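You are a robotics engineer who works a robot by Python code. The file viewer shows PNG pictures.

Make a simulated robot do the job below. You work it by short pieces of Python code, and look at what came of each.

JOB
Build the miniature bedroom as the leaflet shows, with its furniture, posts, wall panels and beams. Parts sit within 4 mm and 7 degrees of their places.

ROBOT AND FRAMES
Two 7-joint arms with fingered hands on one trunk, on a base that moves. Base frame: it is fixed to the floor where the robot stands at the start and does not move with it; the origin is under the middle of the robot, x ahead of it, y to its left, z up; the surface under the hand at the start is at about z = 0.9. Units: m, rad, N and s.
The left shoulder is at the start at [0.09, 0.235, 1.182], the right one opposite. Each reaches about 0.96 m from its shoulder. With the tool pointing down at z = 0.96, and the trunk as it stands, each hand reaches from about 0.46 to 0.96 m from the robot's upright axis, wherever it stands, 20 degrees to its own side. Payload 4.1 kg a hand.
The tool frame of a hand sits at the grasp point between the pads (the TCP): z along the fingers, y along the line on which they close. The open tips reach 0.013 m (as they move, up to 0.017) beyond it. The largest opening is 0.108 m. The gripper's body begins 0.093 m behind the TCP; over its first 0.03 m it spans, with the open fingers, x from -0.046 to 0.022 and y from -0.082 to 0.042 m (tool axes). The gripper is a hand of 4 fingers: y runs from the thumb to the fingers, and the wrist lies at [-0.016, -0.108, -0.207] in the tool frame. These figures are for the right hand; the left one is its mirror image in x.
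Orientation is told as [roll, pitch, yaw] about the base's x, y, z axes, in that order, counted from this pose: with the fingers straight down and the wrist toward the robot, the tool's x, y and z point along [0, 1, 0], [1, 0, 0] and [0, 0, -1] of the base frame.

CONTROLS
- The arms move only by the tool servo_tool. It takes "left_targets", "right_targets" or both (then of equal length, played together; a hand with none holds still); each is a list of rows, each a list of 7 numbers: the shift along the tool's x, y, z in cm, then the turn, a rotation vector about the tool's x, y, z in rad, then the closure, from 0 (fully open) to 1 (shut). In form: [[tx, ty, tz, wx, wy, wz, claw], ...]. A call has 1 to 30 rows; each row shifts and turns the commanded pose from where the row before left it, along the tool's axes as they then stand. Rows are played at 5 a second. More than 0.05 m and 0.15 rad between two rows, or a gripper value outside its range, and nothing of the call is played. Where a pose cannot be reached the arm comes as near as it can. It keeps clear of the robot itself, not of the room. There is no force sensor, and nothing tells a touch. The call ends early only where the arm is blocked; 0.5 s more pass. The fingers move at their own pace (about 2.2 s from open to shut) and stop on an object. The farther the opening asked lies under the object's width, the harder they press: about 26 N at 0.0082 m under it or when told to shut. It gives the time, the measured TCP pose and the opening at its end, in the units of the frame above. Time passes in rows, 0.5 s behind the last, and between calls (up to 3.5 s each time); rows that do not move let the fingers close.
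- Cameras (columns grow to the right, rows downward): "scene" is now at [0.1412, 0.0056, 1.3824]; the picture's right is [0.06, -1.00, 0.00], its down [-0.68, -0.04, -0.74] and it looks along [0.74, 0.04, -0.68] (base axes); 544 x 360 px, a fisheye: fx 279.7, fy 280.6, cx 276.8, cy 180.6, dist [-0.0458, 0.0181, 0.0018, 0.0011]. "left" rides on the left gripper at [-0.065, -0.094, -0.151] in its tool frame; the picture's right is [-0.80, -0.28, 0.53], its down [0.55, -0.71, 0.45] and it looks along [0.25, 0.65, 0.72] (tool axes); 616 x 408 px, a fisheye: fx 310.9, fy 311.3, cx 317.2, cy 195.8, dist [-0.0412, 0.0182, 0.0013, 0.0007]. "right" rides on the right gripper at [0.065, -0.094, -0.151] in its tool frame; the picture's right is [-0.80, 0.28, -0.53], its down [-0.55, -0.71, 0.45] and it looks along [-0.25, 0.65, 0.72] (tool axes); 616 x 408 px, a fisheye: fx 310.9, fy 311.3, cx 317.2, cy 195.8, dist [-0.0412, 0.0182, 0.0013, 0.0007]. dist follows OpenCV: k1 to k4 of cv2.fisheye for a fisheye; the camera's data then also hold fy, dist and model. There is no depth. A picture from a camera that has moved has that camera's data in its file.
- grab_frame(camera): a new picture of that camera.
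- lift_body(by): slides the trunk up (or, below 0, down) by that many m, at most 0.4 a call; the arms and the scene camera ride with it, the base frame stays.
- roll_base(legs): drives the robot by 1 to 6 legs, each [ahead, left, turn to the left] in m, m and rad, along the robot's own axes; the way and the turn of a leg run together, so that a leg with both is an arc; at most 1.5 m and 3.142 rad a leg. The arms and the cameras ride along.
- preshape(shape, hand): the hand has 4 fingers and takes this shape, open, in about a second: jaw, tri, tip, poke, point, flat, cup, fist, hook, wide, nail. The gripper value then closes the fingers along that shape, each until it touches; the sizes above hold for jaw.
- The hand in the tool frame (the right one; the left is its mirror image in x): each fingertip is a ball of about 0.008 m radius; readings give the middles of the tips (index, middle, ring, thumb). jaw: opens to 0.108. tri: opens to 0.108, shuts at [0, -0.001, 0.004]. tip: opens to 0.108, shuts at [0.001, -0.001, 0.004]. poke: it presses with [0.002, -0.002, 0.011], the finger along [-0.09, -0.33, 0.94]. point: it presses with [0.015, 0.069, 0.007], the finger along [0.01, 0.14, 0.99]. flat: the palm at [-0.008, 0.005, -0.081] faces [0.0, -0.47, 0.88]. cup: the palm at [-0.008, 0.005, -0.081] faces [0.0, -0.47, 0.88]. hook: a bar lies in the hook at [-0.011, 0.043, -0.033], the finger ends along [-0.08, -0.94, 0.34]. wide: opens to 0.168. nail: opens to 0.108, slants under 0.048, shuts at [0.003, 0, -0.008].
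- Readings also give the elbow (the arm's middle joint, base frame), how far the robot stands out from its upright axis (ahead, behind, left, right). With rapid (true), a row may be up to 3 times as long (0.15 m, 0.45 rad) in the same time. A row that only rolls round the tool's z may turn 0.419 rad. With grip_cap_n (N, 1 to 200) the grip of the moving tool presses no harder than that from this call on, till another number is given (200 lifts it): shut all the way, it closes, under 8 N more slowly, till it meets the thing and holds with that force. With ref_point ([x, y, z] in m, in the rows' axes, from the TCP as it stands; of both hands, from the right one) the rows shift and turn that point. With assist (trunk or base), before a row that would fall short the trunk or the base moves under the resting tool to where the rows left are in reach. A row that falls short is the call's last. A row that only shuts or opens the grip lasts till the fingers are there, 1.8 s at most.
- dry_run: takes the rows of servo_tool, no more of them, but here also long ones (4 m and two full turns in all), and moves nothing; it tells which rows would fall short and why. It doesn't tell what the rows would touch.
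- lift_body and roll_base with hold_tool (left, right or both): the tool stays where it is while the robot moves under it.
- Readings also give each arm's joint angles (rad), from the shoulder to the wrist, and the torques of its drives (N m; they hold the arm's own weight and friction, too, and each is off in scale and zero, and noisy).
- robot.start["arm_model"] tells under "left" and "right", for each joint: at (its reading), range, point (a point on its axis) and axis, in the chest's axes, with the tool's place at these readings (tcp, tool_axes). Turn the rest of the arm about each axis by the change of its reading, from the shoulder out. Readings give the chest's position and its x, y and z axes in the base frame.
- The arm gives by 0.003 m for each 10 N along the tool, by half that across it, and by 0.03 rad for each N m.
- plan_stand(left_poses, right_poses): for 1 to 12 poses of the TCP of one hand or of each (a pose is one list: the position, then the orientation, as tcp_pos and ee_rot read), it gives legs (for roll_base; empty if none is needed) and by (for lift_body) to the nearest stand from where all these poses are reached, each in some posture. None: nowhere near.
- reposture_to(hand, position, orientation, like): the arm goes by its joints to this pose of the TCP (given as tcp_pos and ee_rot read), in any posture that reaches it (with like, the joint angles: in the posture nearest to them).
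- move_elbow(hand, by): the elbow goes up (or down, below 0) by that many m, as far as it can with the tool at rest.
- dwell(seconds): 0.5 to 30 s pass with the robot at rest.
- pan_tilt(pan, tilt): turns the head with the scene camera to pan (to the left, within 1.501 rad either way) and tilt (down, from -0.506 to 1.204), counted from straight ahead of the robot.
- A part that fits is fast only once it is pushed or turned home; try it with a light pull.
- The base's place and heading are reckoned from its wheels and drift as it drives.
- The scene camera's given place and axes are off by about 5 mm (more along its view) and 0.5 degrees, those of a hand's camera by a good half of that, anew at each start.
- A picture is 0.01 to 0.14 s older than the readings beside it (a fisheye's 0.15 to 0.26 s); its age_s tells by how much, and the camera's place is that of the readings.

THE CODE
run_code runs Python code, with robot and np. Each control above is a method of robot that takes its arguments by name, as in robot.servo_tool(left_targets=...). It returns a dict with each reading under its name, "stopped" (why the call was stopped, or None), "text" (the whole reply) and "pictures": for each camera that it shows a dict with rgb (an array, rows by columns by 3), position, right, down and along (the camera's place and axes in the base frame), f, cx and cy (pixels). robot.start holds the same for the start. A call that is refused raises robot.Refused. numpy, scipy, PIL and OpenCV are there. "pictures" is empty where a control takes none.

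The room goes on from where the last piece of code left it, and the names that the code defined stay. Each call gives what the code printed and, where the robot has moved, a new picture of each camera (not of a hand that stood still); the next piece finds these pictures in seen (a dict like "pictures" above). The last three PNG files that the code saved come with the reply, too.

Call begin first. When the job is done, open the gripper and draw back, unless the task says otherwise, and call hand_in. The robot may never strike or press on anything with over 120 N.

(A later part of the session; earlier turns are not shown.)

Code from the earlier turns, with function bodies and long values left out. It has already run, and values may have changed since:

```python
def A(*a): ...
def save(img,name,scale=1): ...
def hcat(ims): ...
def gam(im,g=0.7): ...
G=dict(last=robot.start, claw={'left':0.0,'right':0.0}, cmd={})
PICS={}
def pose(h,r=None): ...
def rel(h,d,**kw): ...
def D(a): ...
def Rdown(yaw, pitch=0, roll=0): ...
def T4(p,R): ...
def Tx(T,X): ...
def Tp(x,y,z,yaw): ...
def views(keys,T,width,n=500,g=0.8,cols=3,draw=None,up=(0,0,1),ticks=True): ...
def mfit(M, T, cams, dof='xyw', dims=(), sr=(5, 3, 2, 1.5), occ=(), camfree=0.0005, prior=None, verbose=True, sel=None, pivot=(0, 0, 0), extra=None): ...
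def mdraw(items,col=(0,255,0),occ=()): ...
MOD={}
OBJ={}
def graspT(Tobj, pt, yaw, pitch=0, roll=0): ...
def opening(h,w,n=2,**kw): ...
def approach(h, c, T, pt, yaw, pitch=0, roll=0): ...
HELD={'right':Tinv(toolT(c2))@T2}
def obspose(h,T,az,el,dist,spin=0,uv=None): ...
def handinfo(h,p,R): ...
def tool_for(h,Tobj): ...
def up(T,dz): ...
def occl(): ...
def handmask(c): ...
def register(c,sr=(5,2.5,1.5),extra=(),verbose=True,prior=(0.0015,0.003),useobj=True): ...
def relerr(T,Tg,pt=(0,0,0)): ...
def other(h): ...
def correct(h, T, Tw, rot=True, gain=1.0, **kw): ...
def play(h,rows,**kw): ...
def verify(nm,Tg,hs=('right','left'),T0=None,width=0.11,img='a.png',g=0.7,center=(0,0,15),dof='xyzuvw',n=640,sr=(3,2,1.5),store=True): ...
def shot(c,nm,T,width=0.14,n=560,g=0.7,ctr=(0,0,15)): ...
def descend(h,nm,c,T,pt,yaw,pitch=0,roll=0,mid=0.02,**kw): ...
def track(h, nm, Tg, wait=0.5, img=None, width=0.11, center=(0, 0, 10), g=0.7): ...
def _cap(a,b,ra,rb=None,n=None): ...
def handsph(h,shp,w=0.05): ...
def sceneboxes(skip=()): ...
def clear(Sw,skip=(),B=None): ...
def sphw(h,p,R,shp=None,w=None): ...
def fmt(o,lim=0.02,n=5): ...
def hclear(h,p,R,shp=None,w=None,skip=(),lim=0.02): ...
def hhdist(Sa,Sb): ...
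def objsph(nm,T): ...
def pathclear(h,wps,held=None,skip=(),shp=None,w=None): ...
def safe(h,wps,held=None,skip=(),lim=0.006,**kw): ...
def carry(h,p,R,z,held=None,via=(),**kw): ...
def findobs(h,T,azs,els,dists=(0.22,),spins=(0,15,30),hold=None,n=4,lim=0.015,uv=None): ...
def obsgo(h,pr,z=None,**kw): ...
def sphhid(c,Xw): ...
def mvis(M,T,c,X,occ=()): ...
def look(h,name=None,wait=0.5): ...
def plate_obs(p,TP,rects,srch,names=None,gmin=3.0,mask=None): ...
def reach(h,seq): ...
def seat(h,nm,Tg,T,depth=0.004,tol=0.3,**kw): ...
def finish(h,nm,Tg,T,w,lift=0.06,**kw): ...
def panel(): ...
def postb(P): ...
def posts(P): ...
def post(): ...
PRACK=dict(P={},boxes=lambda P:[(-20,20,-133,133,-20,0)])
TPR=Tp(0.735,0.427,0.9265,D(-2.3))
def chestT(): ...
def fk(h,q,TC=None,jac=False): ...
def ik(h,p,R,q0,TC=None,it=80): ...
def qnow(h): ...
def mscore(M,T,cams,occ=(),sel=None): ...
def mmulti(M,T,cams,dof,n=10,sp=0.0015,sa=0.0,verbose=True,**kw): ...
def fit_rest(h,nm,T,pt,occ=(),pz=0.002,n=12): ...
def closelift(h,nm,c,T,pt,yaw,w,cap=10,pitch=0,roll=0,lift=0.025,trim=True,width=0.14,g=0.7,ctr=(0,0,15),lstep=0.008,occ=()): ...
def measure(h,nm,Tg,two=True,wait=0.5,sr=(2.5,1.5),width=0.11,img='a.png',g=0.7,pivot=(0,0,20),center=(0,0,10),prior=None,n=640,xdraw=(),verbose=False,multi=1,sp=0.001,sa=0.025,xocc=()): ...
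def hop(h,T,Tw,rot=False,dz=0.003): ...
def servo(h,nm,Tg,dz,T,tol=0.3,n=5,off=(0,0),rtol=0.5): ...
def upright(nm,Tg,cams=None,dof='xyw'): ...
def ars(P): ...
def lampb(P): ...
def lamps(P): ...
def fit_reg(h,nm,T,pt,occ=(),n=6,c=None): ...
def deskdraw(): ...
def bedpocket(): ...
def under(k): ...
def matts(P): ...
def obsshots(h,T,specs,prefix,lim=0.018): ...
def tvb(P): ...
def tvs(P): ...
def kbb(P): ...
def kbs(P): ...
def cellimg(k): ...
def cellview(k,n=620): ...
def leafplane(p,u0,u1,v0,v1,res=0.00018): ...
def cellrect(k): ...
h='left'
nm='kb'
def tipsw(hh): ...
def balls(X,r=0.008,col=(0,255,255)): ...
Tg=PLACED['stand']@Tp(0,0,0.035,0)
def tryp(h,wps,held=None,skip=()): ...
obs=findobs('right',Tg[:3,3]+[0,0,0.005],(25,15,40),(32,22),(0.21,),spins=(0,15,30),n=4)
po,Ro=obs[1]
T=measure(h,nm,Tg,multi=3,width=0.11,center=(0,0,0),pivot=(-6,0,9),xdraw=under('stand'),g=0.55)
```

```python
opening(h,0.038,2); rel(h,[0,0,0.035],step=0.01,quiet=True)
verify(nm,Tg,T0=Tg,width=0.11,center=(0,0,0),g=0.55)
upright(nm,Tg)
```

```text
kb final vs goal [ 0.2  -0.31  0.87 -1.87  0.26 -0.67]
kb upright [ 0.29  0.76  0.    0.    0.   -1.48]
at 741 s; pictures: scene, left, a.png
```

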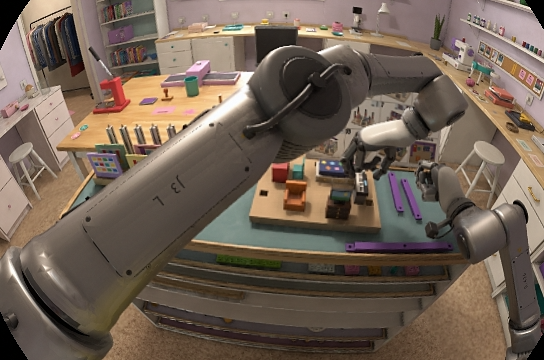

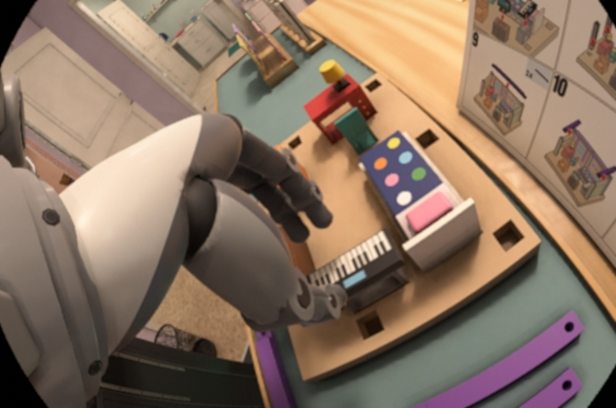

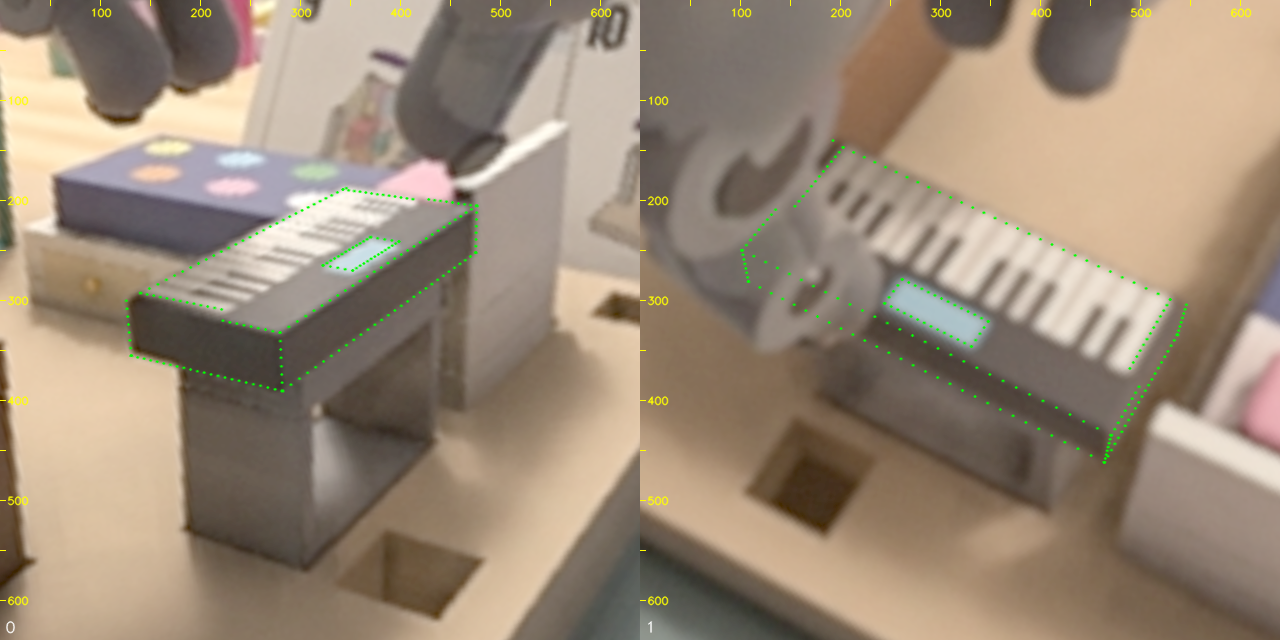

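```python
R=G['cmd'][h][1]
safe(h,[(A(0.61,-0.08,1.024),R,0.012),(A(0.585,-0.03,1.04),R),(A(0.56,0.08,1.08),Rdown(60)),(A(0.60,0.25,1.12),Rdown(20))],step=0.025,astep=0.1)
ks=['kbobs0','pl0','pl1','pl2']
save(views(ks,A(0.731,0.317,0.975),0.17,n=700,cols=2,g=0.7,draw=mdraw([(MOD['p0'],OBJ['p0'])])),'a.png')
save(gam(hcat([leafplane(PICS['cell%d'%k],*cellrect(k)) for k in (6,7,8)]),0.8),'b.png')
```

```text
left clear {}
left pos [0.6005 0.2512 1.1193] rpy(deg) [ 0.3 -0.  19.9] w 0.0392 | err mm [ 0.5  1.2 -0.7] deg [ 0.3  0.1 -0.1]
at 747 s; pictures: scene, left, a.png, b.png
```

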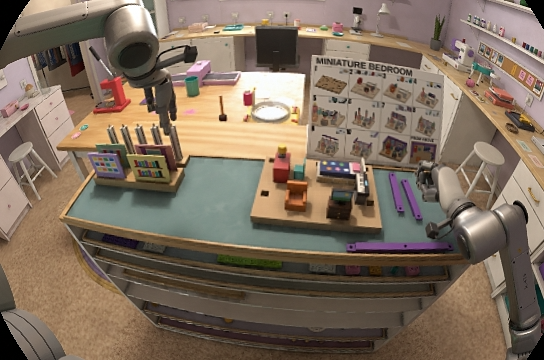

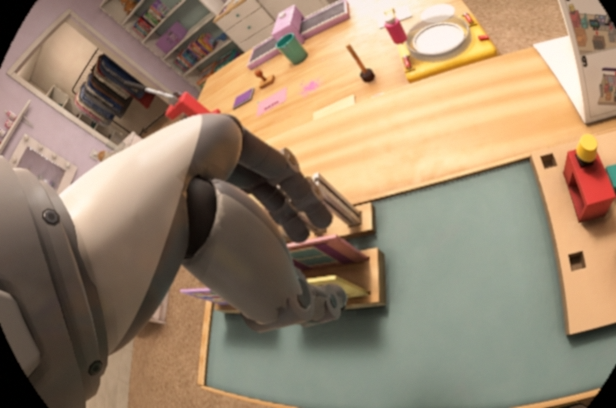

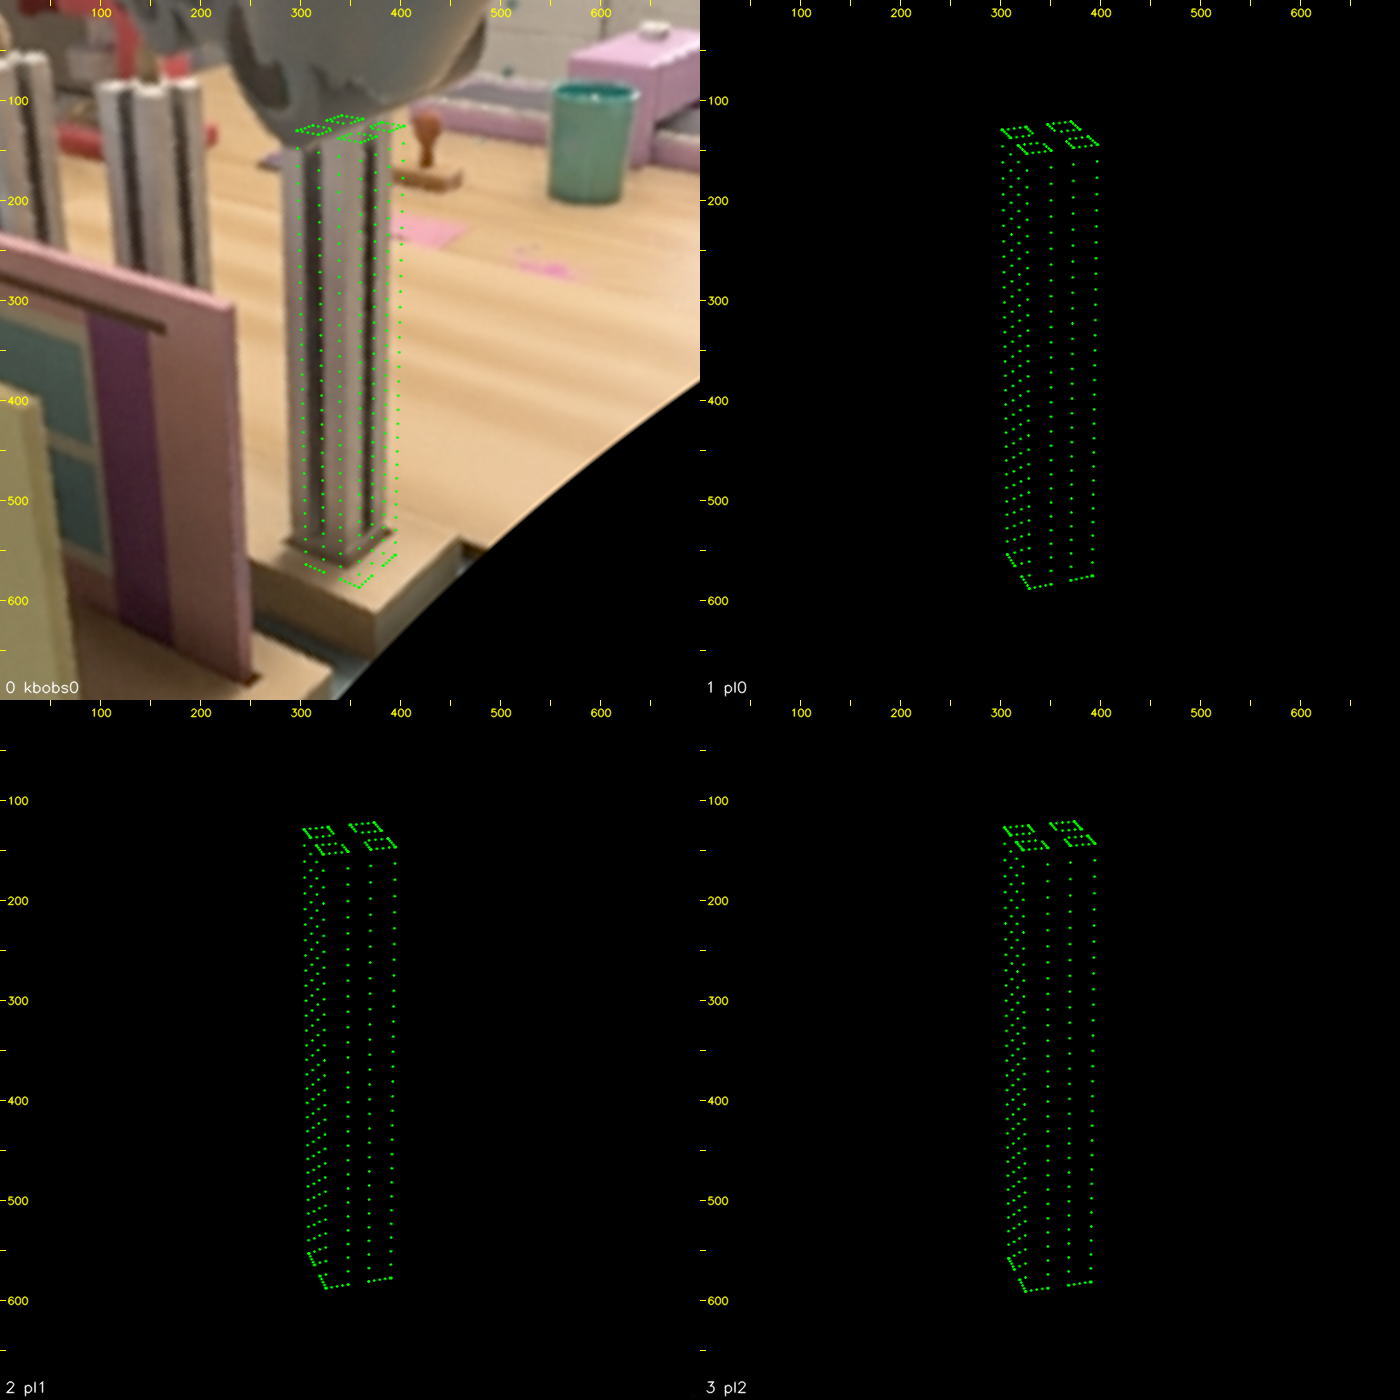

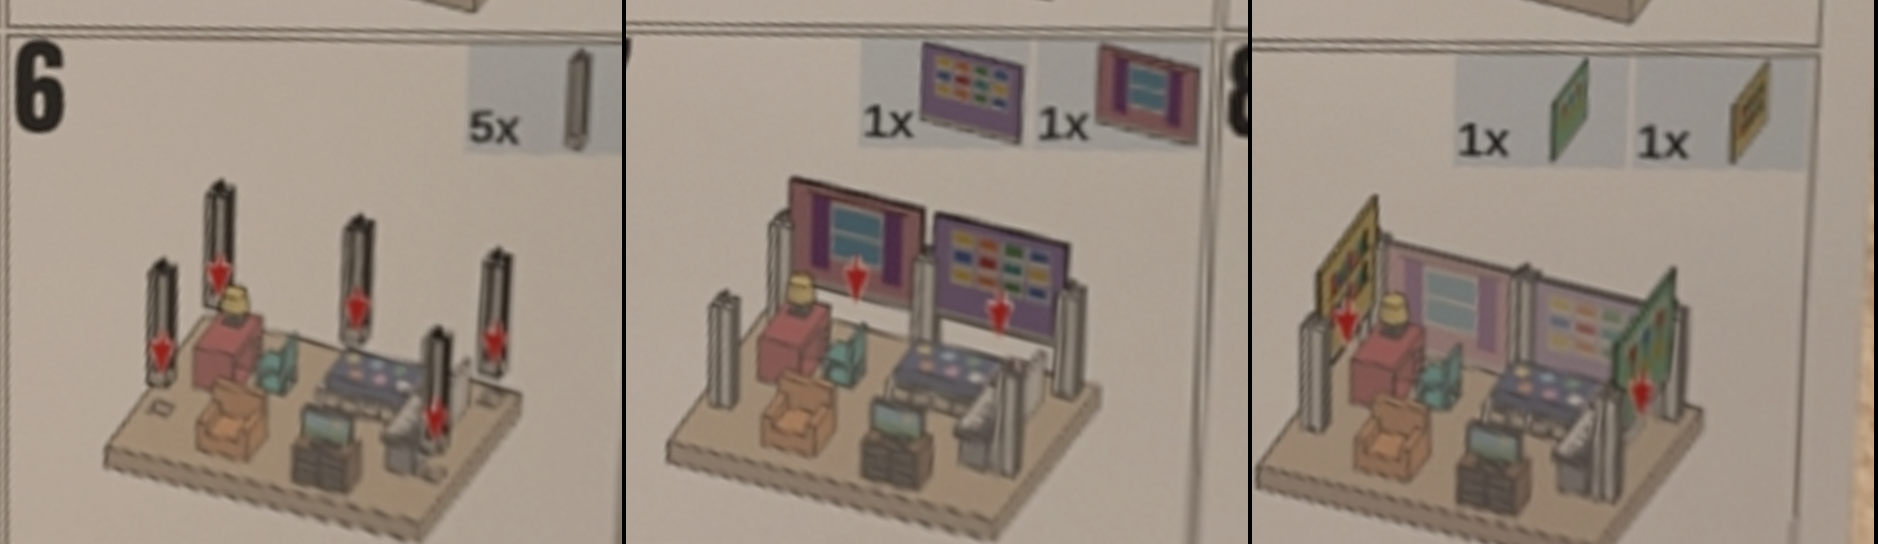

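```python
print(TPR,PRACK if 'PRACK' in globals() else None)
safe('right',[(A(0.58,-0.33,1.09),Rdown(0,-30))],step=0.025,astep=0.1)
print(qnow('right'),G['last']['right_elbow'])
safe(h,[(A(0.66,0.40,1.14),Rdown(10))],step=0.025,astep=0.1)
obs=findobs('right',A(0.731,0.317,0.99),(70,60),(15,25,35),(0.2,),spins=(15,0,30),n=6)
```

```text
[[ 0.9992  0.0401  0.      0.735 ]
 [-0.0401  0.9992 -0.      0.427 ]
 [-0.      0.      1.      0.9265]
 [ 0.      0.      0.      1.    ]] {'P': {}, 'boxes': <function <lambda> at 0x7f99499b1f80>}
right clear {}
right pos [ 0.5775 -0.3334  1.0874] rpy(deg) [  0.5 -30.1  -0.4] w 0.0002 | err mm [-2.5 -3.4 -2.6] deg [ 0.4 -0.1 -0.1]
[ 0.4    1.087  0.197  2.267 -2.342  1.386 -2.515] [0.2086, -0.5698, 1.0276]
left clear {}
left pos [0.6586 0.3999 1.1402] rpy(deg) [0.1 0.1 9.9] w 0.0392 | err mm [-1.4 -0.1  0.2] deg [ 0.   0.1 -0.1]
(70, 25, 0.2, 15) cl 46 hh 177 tcp [0.829 0.239 1.031] rpy [ -5. -42.  55.] wrist [0.701 0.06  1.112] cam [0.669 0.147 1.075] zmin 0.999
(70, 35, 0.2, 15) cl 88 hh 162 tcp [0.831 0.247 1.038] rpy [ -8. -33.  57.] wrist [0.71  0.084 1.154] cam [0.675 0.163 1.105] zmin 1.013
(60, 15, 0.2, 30) cl 20 hh 165 tcp [0.806 0.229 1.053] rpy [-25. -54.  66.] wrist [0.647 0.059 1.081] cam [0.634 0.15  1.042] zmin 1.007
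(60, 25, 0.2, 15) cl 49 hh 179 tcp [0.814 0.223 1.031] rpy [ -5. -42.  45.] wrist [0.657 0.069 1.112] cam [0.64  0.16  1.075] zmin 0.999
(60, 35, 0.2, 15) cl 88 hh 166 tcp [0.817 0.23  1.038] rpy [ -8. -33.  47.] wrist [0.669 0.091 1.154] cam [0.649 0.175 1.105] zmin 1.013
at 751 s; pictures: scene, right, left
```

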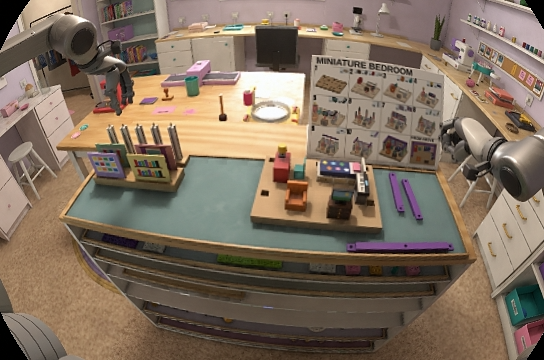

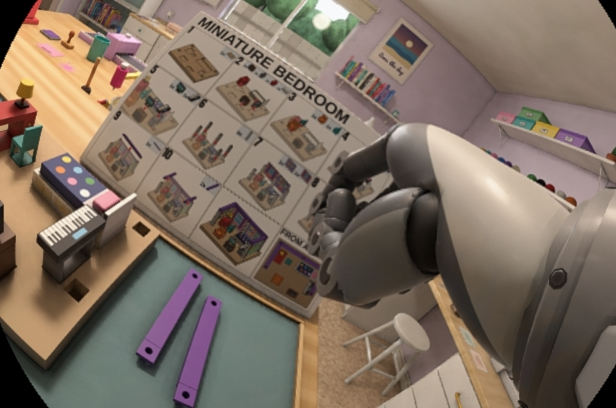

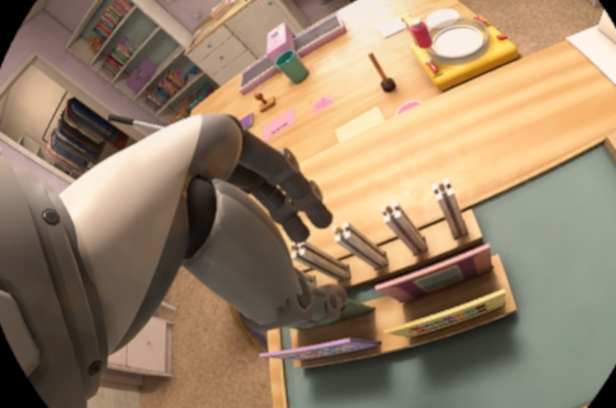

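```python
cl=look('left','postsL')
safe('right',[(A(0.62,-0.15,1.12),Rdown(25,-33)),(A(0.74,0.18,1.10),obs[4][1]),obs[4]],lim=0.02,step=0.03,astep=0.1)
c2=look('right','postsR'); print(qnow('right'),G['last']['right_elbow'])
save(hcat([views([c2],A(0.731,0.317,0.985),0.14,n=800,cols=1,g=0.7),views([c2],A(0.731,0.317,1.03),0.05,n=800,cols=1,g=0.7)]),'a.png')
```

```text
right clear {}
right pos [0.8146 0.2309 1.0424] rpy(deg) [ -7.8 -32.9  47. ] w 0.0002 | err mm [-2.8  0.7  4.6] deg [0.4 0.2 0.1]
[ 1.522  0.244 -1.131  0.85  -2.114  0.438 -2.84 ] [0.4725, -0.187, 1.1703]
at 758 s; pictures: scene, right, a.png
```

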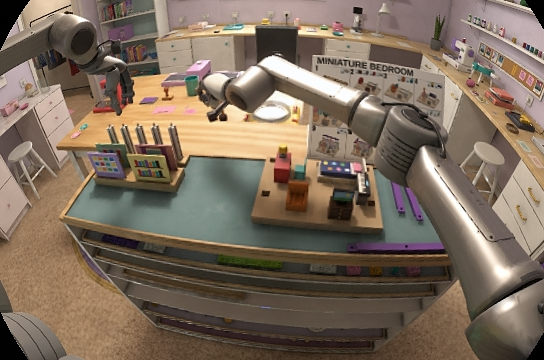

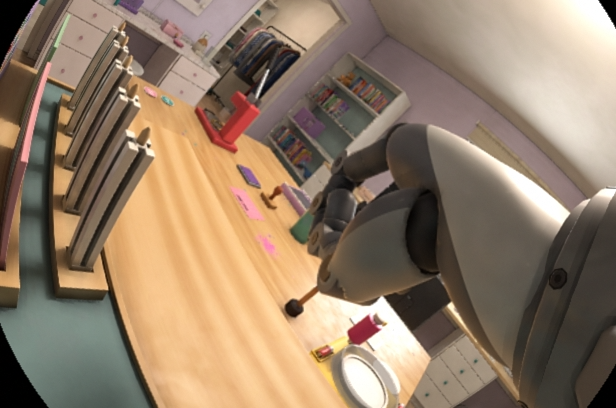

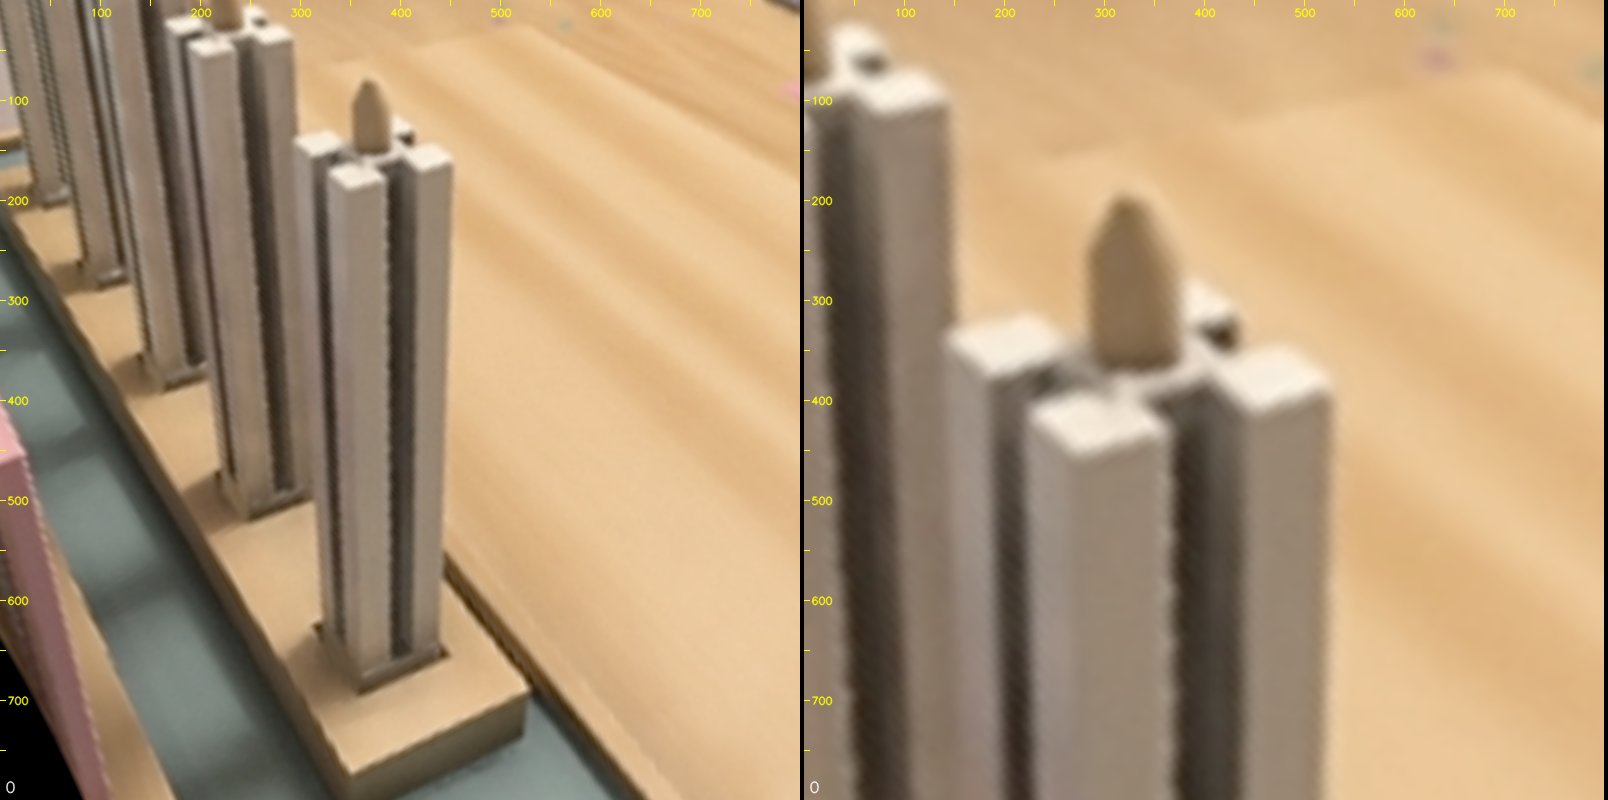

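```python
M=MOD['p0']; 
sel=lambda X:X[:,2]>18
T=mmulti(M,OBJ['p0'],[c2],'xyzw',n=16,sp=0.003,camfree=0,prior=[0.004]*3+[0.03]*3,sel=sel)
T=mfit(M,T,[c2,PICS['kbobs0']],'xyzw',dims=('a','g'),sr=(2,1.5,1.2),camfree=0.001,prior=[0.004]*3+[0.03]*3,sel=sel)
cs=G['fitcams']
save(hcat([views([cs[0]],Tx(T,A(0,0,0.07)),0.14,n=800,cols=1,g=0.7,draw=mdraw([(M,T)])),views([cs[0]],Tx(T,A(0,0,0.116)),0.05,n=800,cols=1,g=0.7,draw=mdraw([(M,T)]))]),'a.png')
save(views([cl],A(0.731,0.36,1.02),0.16,n=800,cols=1,g=0.7,draw=mdraw([(M,OBJ['p%d'%i]) for i in range(5)])),'b.png')
```

```text
multi [159, 123, 120, 119, 112, 111, 110, 108, 108, 108, 107, 89, 88, 76, 49, 49] [723.2 312.  919.6] [ 0.   0.  -1.5]
fit [721.4 308.6 921.9] [ 0.   0.  -1.8] sd {'x': 1.56, 'y': 1.56, 'z': 1.02, 'w': 0.34} {'a': '16.45(0.21)', 'g': '5.04(0.11)'} n/med [(202, 0.12), (134, 0.4)]
at 758 s; pictures: a.png, b.png
```

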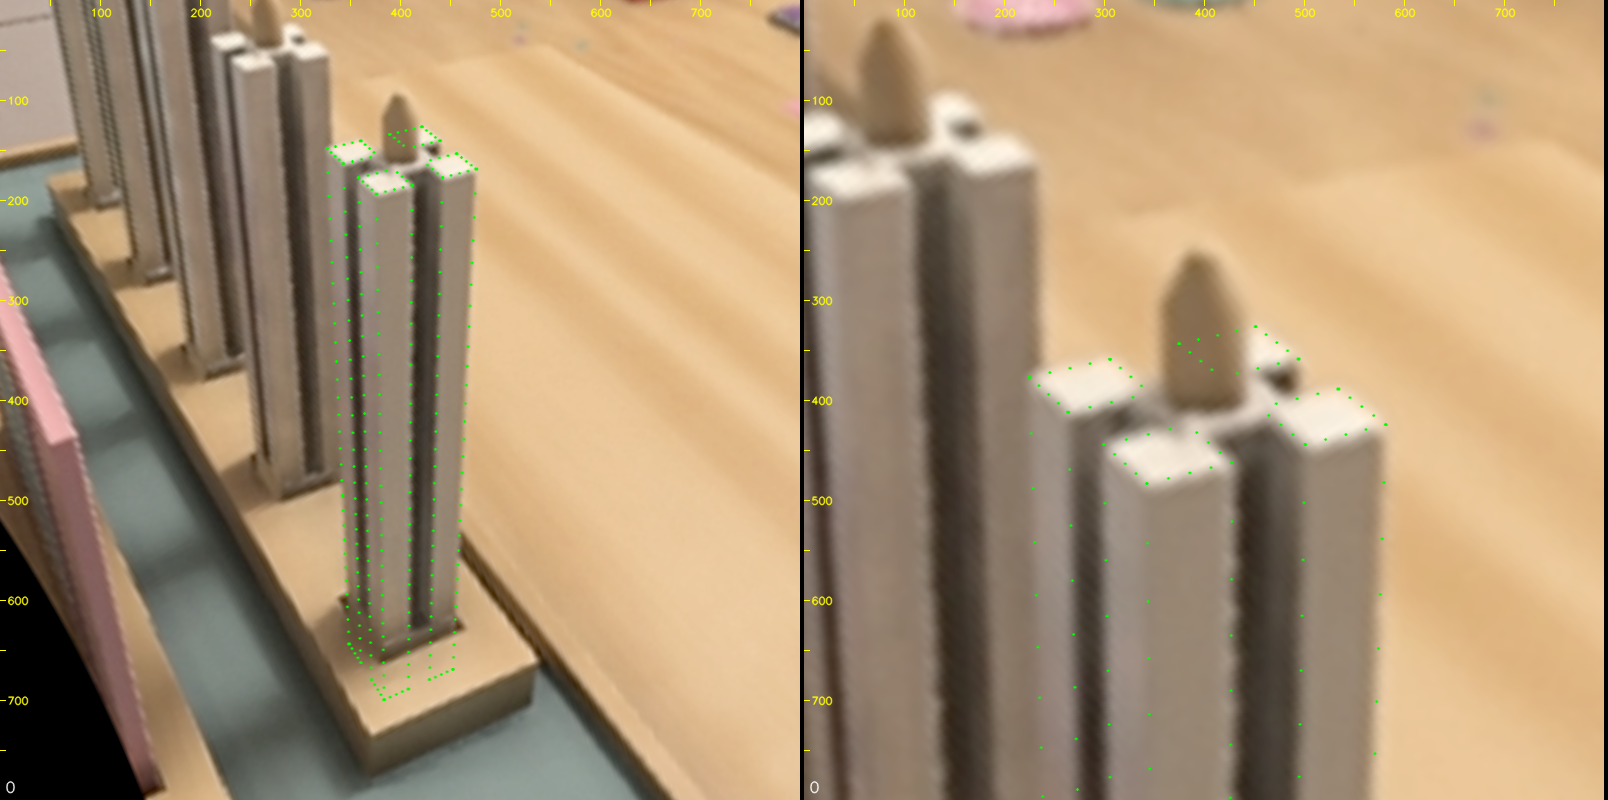

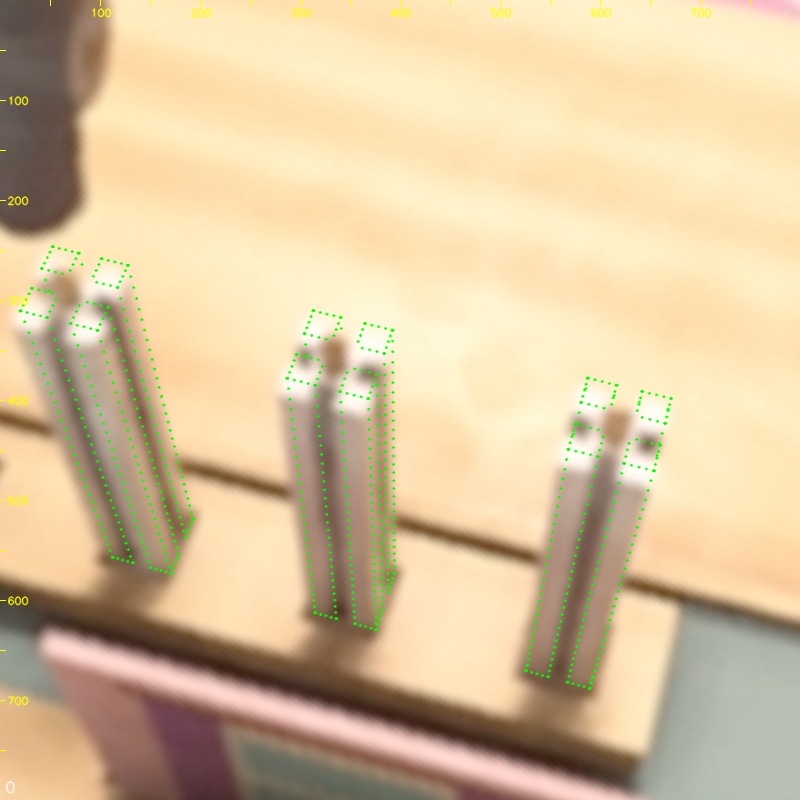

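```python
def rowb(P): return [(b[0],b[1],b[2]+i*P['s'],b[3]+i*P['s'],b[4],b[5]) for i in range(3) for b in postb(P)]
def rows_(P): return [((a[0],a[1]+i*P['s'],a[2]),(b[0],b[1]+i*P['s'],b[2])) for i in range(3) for a,b in posts(P)]
ROW=dict(P=dict(a=17,g=5.2,d=4.5,H=116,s=56),boxes=rowb,segs=rows_)
cl['mask']=handmask(cl); c2['mask']=handmask(c2)
T0=Tp(0.727,0.3165,0.914,D(-2.0))
T=mmulti(ROW,T0,[c2,cl],'xyzw',n=10,sp=0.002,camfree=0.001,prior=[0.004]*3+[0.02]*3,sel=sel,sr=(4,2.5,1.5))
T=mfit(ROW,T,G['fitcams'],'xyzw',dims=('a','g','s'),sr=(2,1.5,1.2),camfree=0.001,prior=[0.004]*3+[0.03]*3,sel=sel)
cs=G['fitcams']; print([c['position']-c0['position'] for c,c0 in zip(cs,[c2,cl])])
save(hcat([views([cs[0]],Tx(T,A(0,0.03,0.08)),0.16,n=800,cols=1,g=0.7,draw=mdraw([(ROW,T)])),views([cs[1]],Tx(T,A(0,0.056,0.09)),0.17,n=800,cols=1,g=1.2,draw=mdraw([(ROW,T)]))]),'a.png')
```

```text
multi [737, 734, 734, 727, 727, 719, 714, 664, 592, 458] [726.  316.  916.8] [ 0.   0.  -2.6]
fit [726.6 317.4 916.6] [ 0.   0.  -2.4] sd {'x': 0.94, 'y': 0.81, 'z': 1.15, 'w': 0.05} {'a': '17.86(0.11)', 'g': '5.42(0.06)', 's': '55.41(0.32)'} n/med [(571, 0.13), (543, 0.19)]
[array([ 0.0002, -0.    , -0.0013]), array([-0.0002,  0.0001,  0.0012])]
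at 758 s; pictures: a.png
```

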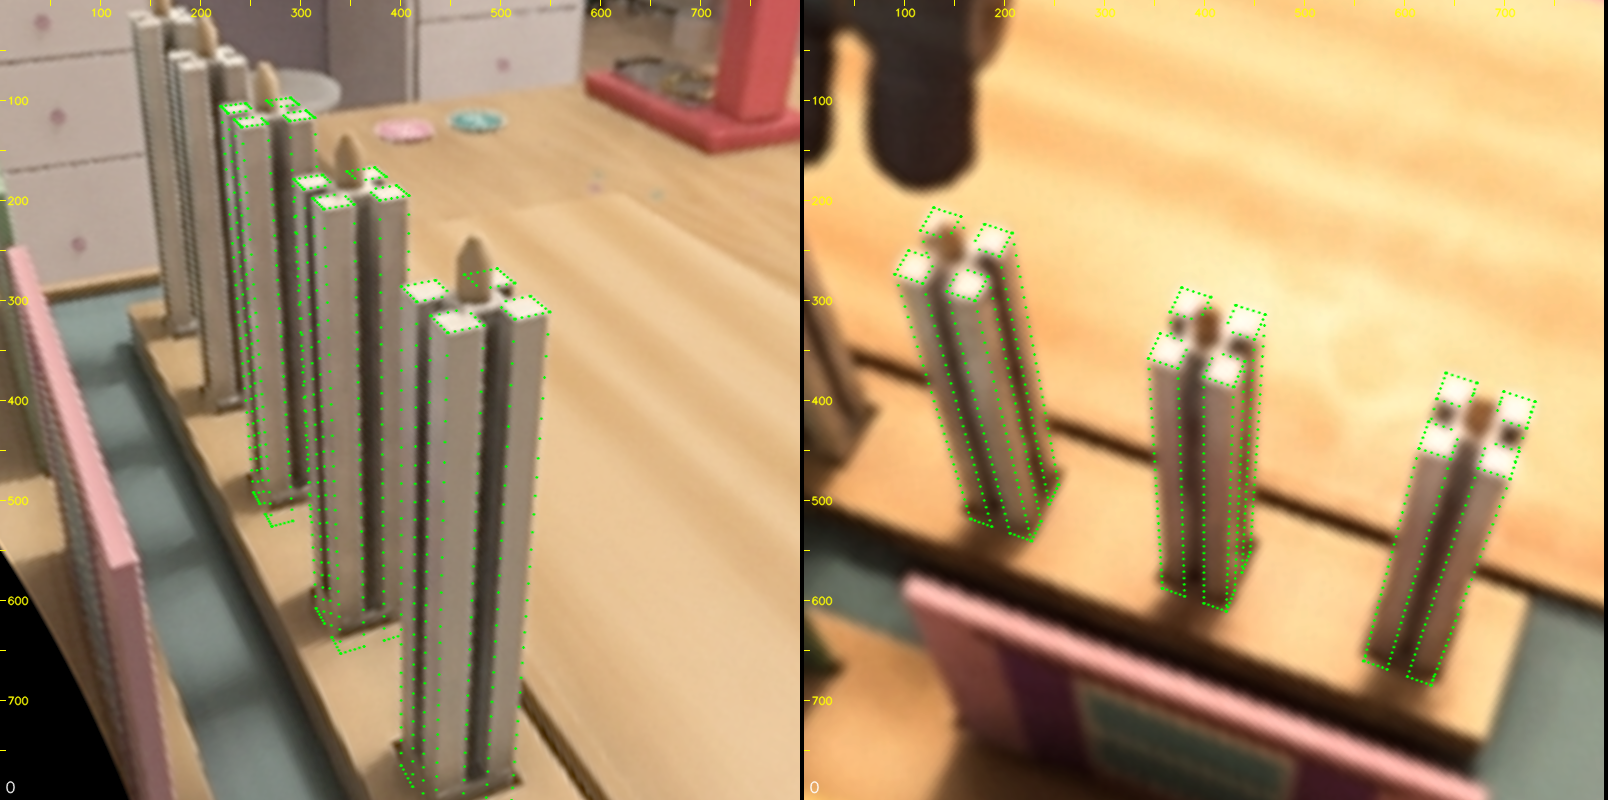

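```python
for i in range(5):
    MOD['p%d'%i]['P'].update(a=18,g=5.4,d=4.5,H=116)
    OBJ['p%d'%i]=Tp(0.7266,0.3174,0.916,D(-2.4))@Tp(0,0.0556*i,0,0)
    MOD['p%d'%i]['cboxes']=lambda P:[(-9,9,-9,9,0,P['H']),(-3,3,-3,3,P['H'],P['H']+13)]
nm='p0'; pt=(0,0,100)
p,R=graspT(OBJ[nm],pt,0)
opening(h,0.034)
print(fmt(pathclear(h,[(p+[0,0,0.06],R),(p,R)]),0.05,8))
print(fmt(pathclear(h,[(p+[0,0,0.06],R),(p+[0,0,0.12],R)]),0.05,8))
safe(h,[(p+[0,0,0.075],R),(p+[0,0,0.04],R,0.012)],step=0.025)
oc=[(MOD[k],OBJ[k]) for k in('pink','yel')]+[(PRACK,TPR)]
c,T=fit_rest(h,nm,OBJ[nm],pt,occ=oc)
c2=look('right')
save(hcat([shot(c,nm,T,0.1,n=700,g=1.0,ctr=(0,0,95)),views([c2],Tx(T,A(0,0,0.12)),0.12,n=700,cols=1,g=0.7,draw=balls(tipsw(h)))]),'a.png')
```

```text
{'p0': 7.8, 'p1': 22.6, 'pink': 22.9, 'OTHER': 47.0}
{'p0': 30.5, 'p1': 42.9, 'OTHER': 48.5}
left clear {'p0': 16.7}
left pos [0.726  0.3183 1.0602] rpy(deg) [ 0.2  0.2 -2.5] w 0.0336 | err mm [-0.6  0.9  0.5] deg [ 0.2  0.2 -0.1]
multi [189, 189, 189, 189, 189, 189, 175, 170, 102, 76, 75, 74] [728.4 318.7 914.4] [ 0.   0.  -2.2]
  grasp point in tool [ 0.2  3.7 41. ]
at 763 s; pictures: scene, left, a.png
```

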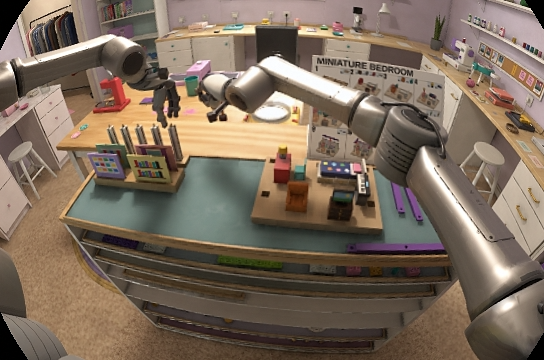

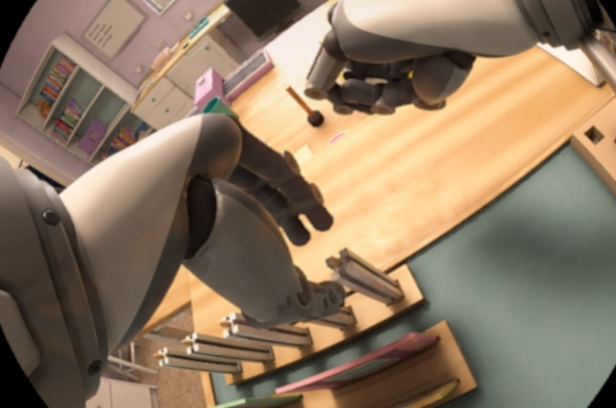

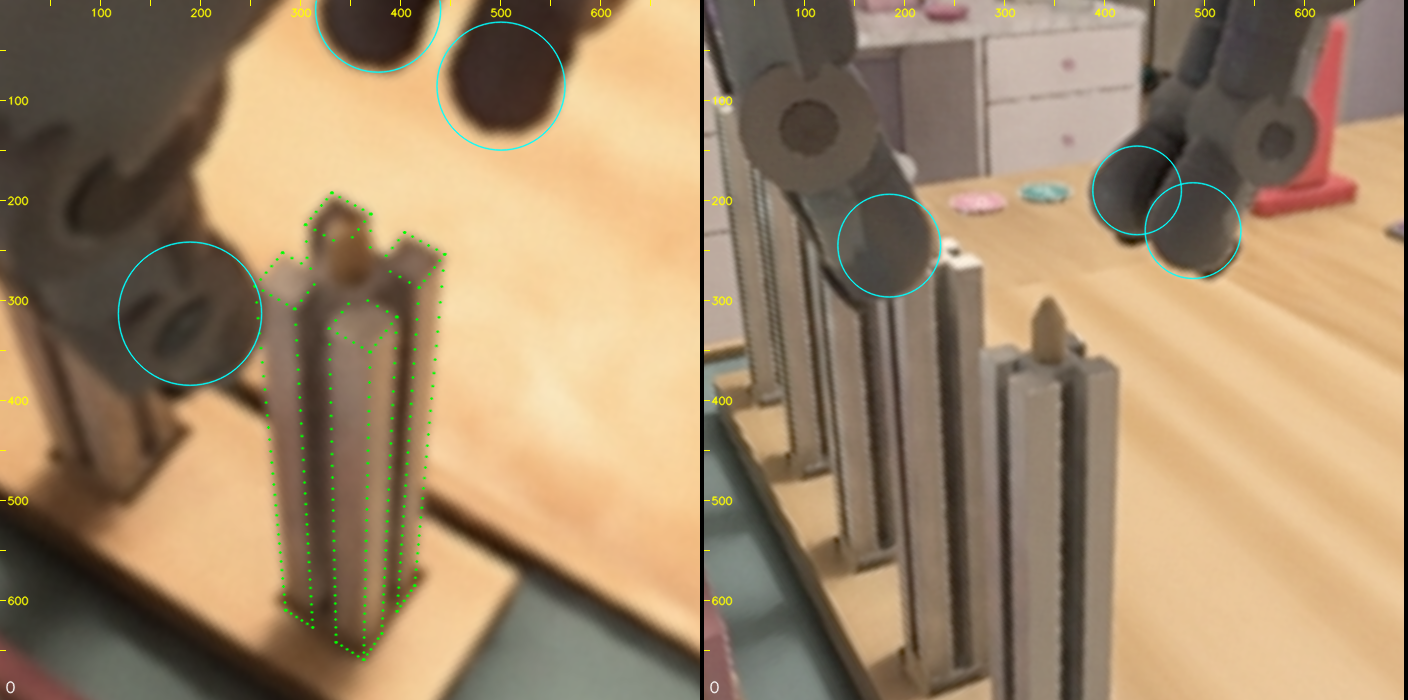

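```python
c,T=descend(h,nm,c,T,pt,0,mid=0.025,occ=oc)
c2=look('right')
save(hcat([shot(c,nm,T,0.1,n=700,g=0.8,ctr=(0,0,95)),views([c2],Tx(T,A(0,0,0.105)),0.1,n=700,cols=1,g=0.7,draw=balls(tipsw(h)))]),'a.png')
```

```text
multi [174, 174, 174, 174, 174, 173, 160, 160, 102, 76, 73, 70] [729.4 318.7 914.1] [ 0.  0. -2.]
  grasp point in tool [-0.9 -0.7 -0.3]
  tips in obj [[24.2, -7.9, 98.4], [24.9, 10.6, 99.9], [-7.1, 28.5, 162.4], [-24.2, 3.6, 100.0]]
at 765 s; pictures: scene, left, a.png
```

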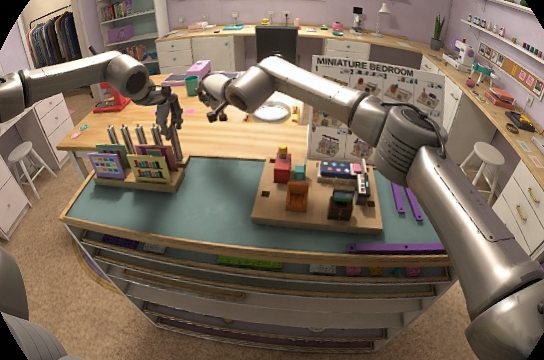

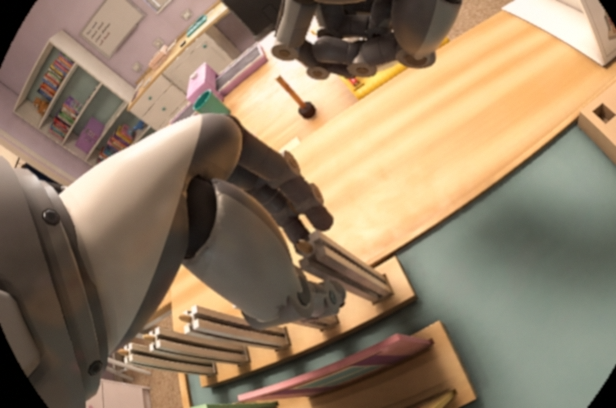

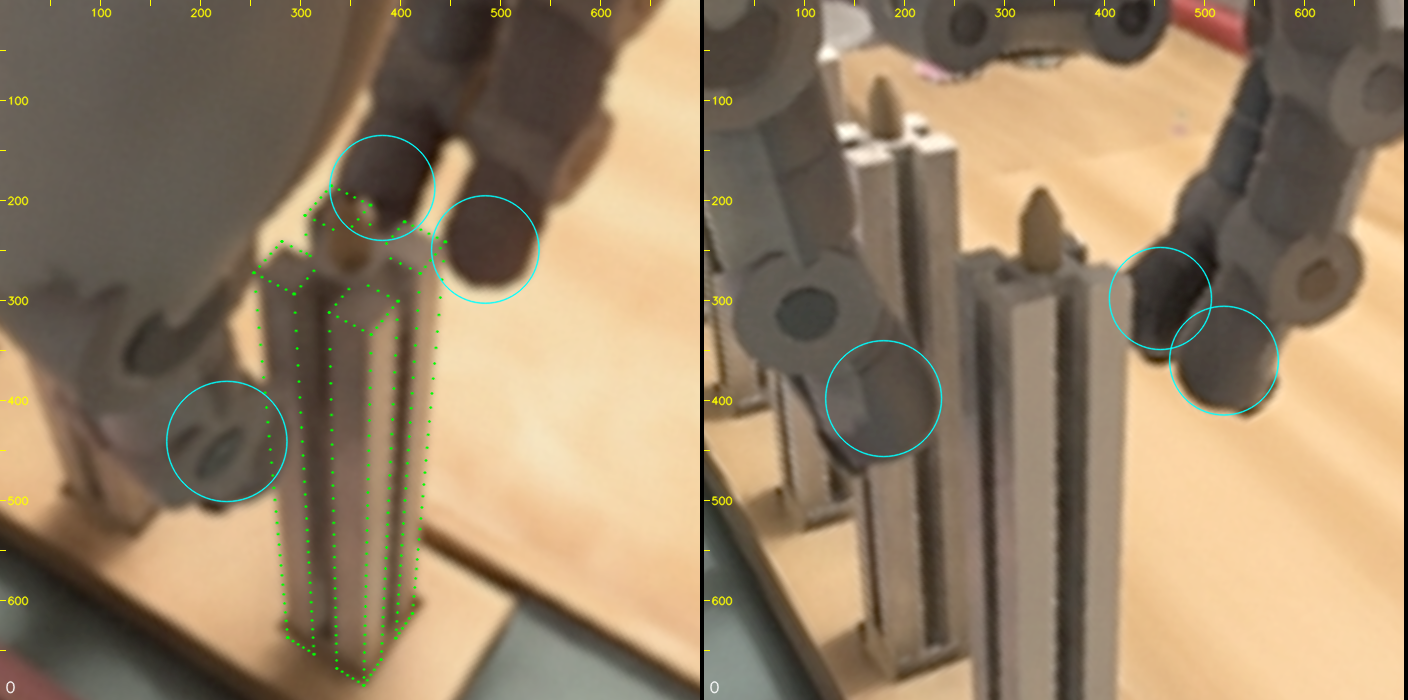

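```python
pt=(0.3,-0.7,100)
closelift(h,nm,c,T,pt,0,0.018,cap=10,lift=0.03,width=0.11,ctr=(0,0,70),g=0.8,occ=oc,lstep=0.006)
c2=look('right'); T=T4(*pose(h))@HELD[h]
save(views([c2],Tx(T,A(0,0,0.06)),0.16,n=900,cols=1,g=0.7),'a.png')
```

```text
width 0.0145
multi [139, 139, 139, 139, 139, 139, 138, 137] [729.3 317.9 916.8] [-0.2  0.1 -1.8]
  tips in obj [[14.4, -9.8, 98.7], [12.7, 9.5, 98.9], [-5.3, 25.8, 172.9], [-11.9, -0.5, 101.1]]
multi [146, 146, 146, 145, 45, 43] [727.4 315.6 944.8] [-0.6  0.2 -1.3]
  slip [-0.4 -0.5 -0.2 -0.3  0.1  0.6] width 0.0128
at 772 s; pictures: scene, left, b.png, a.png
```

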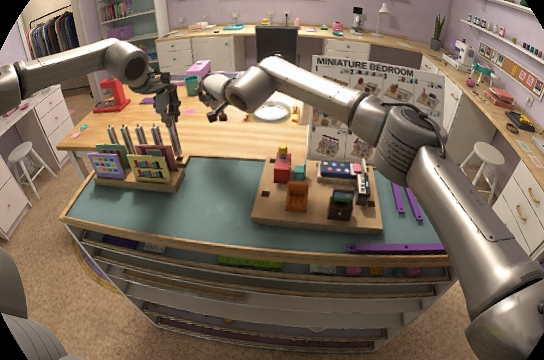

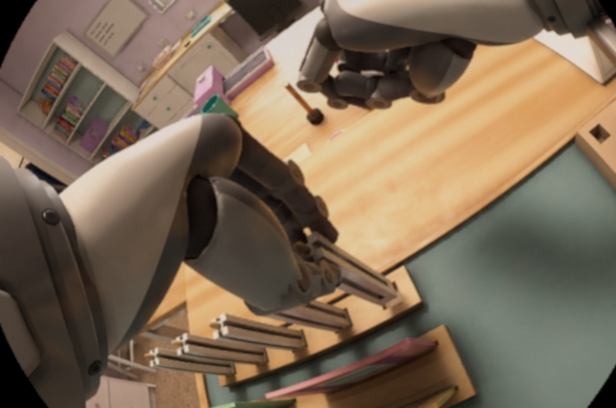

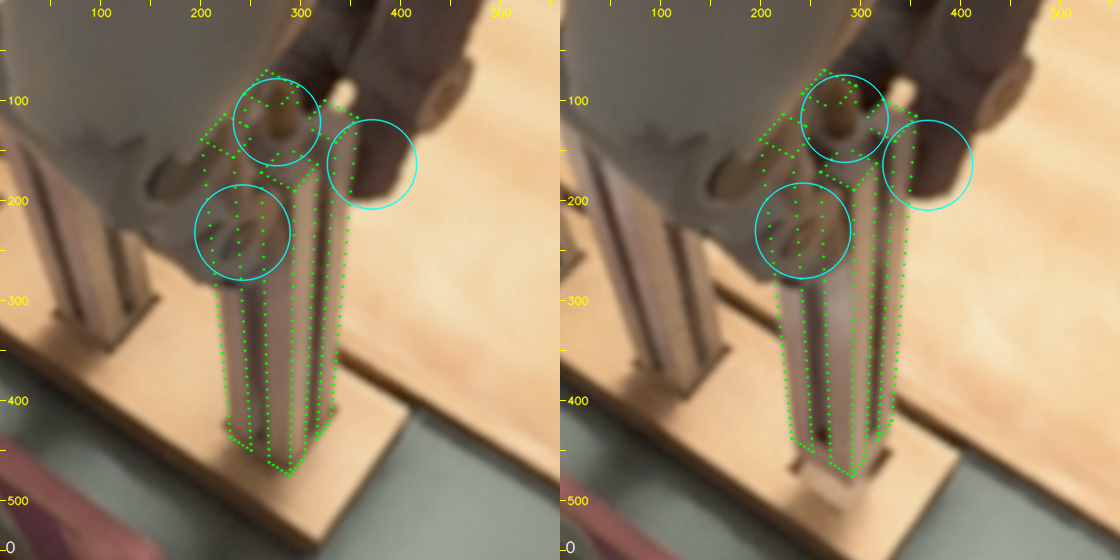

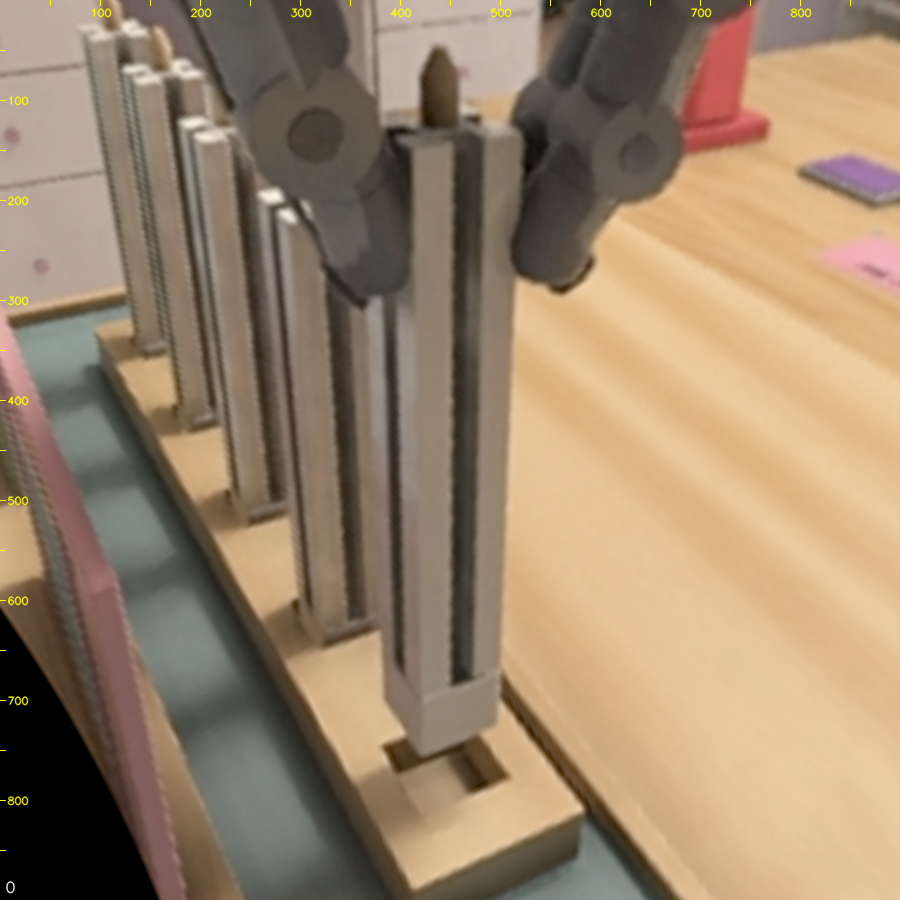

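```python
p0,Ra=G['cmd'][h]
safe(h,[(p0+[0,0,0.095],None,0.02)],held=nm)
c1=look(h); c1['mask']=handmask(c1); c2=look('right'); c2['mask']=handmask(c2); T=T4(*pose(h))@HELD[h]
PF=(c1,c2)
save(hcat([views([c2],Tx(T,A(0,0,0.0)),0.05,n=800,cols=1,g=0.7),views([c1],Tx(T,A(0,0,0.0)),0.05,n=800,cols=1,g=0.8)]),'a.png')
```

```text
left clear {}
left pos [0.7304 0.3173 1.1433] rpy(deg) [ 0.4 -0.1 -1.9] w 0.0117 | err mm [ 0.6  1.4 -0.7] deg [ 0.1  0.  -0.2]
at 774 s; pictures: scene, left, a.png
```

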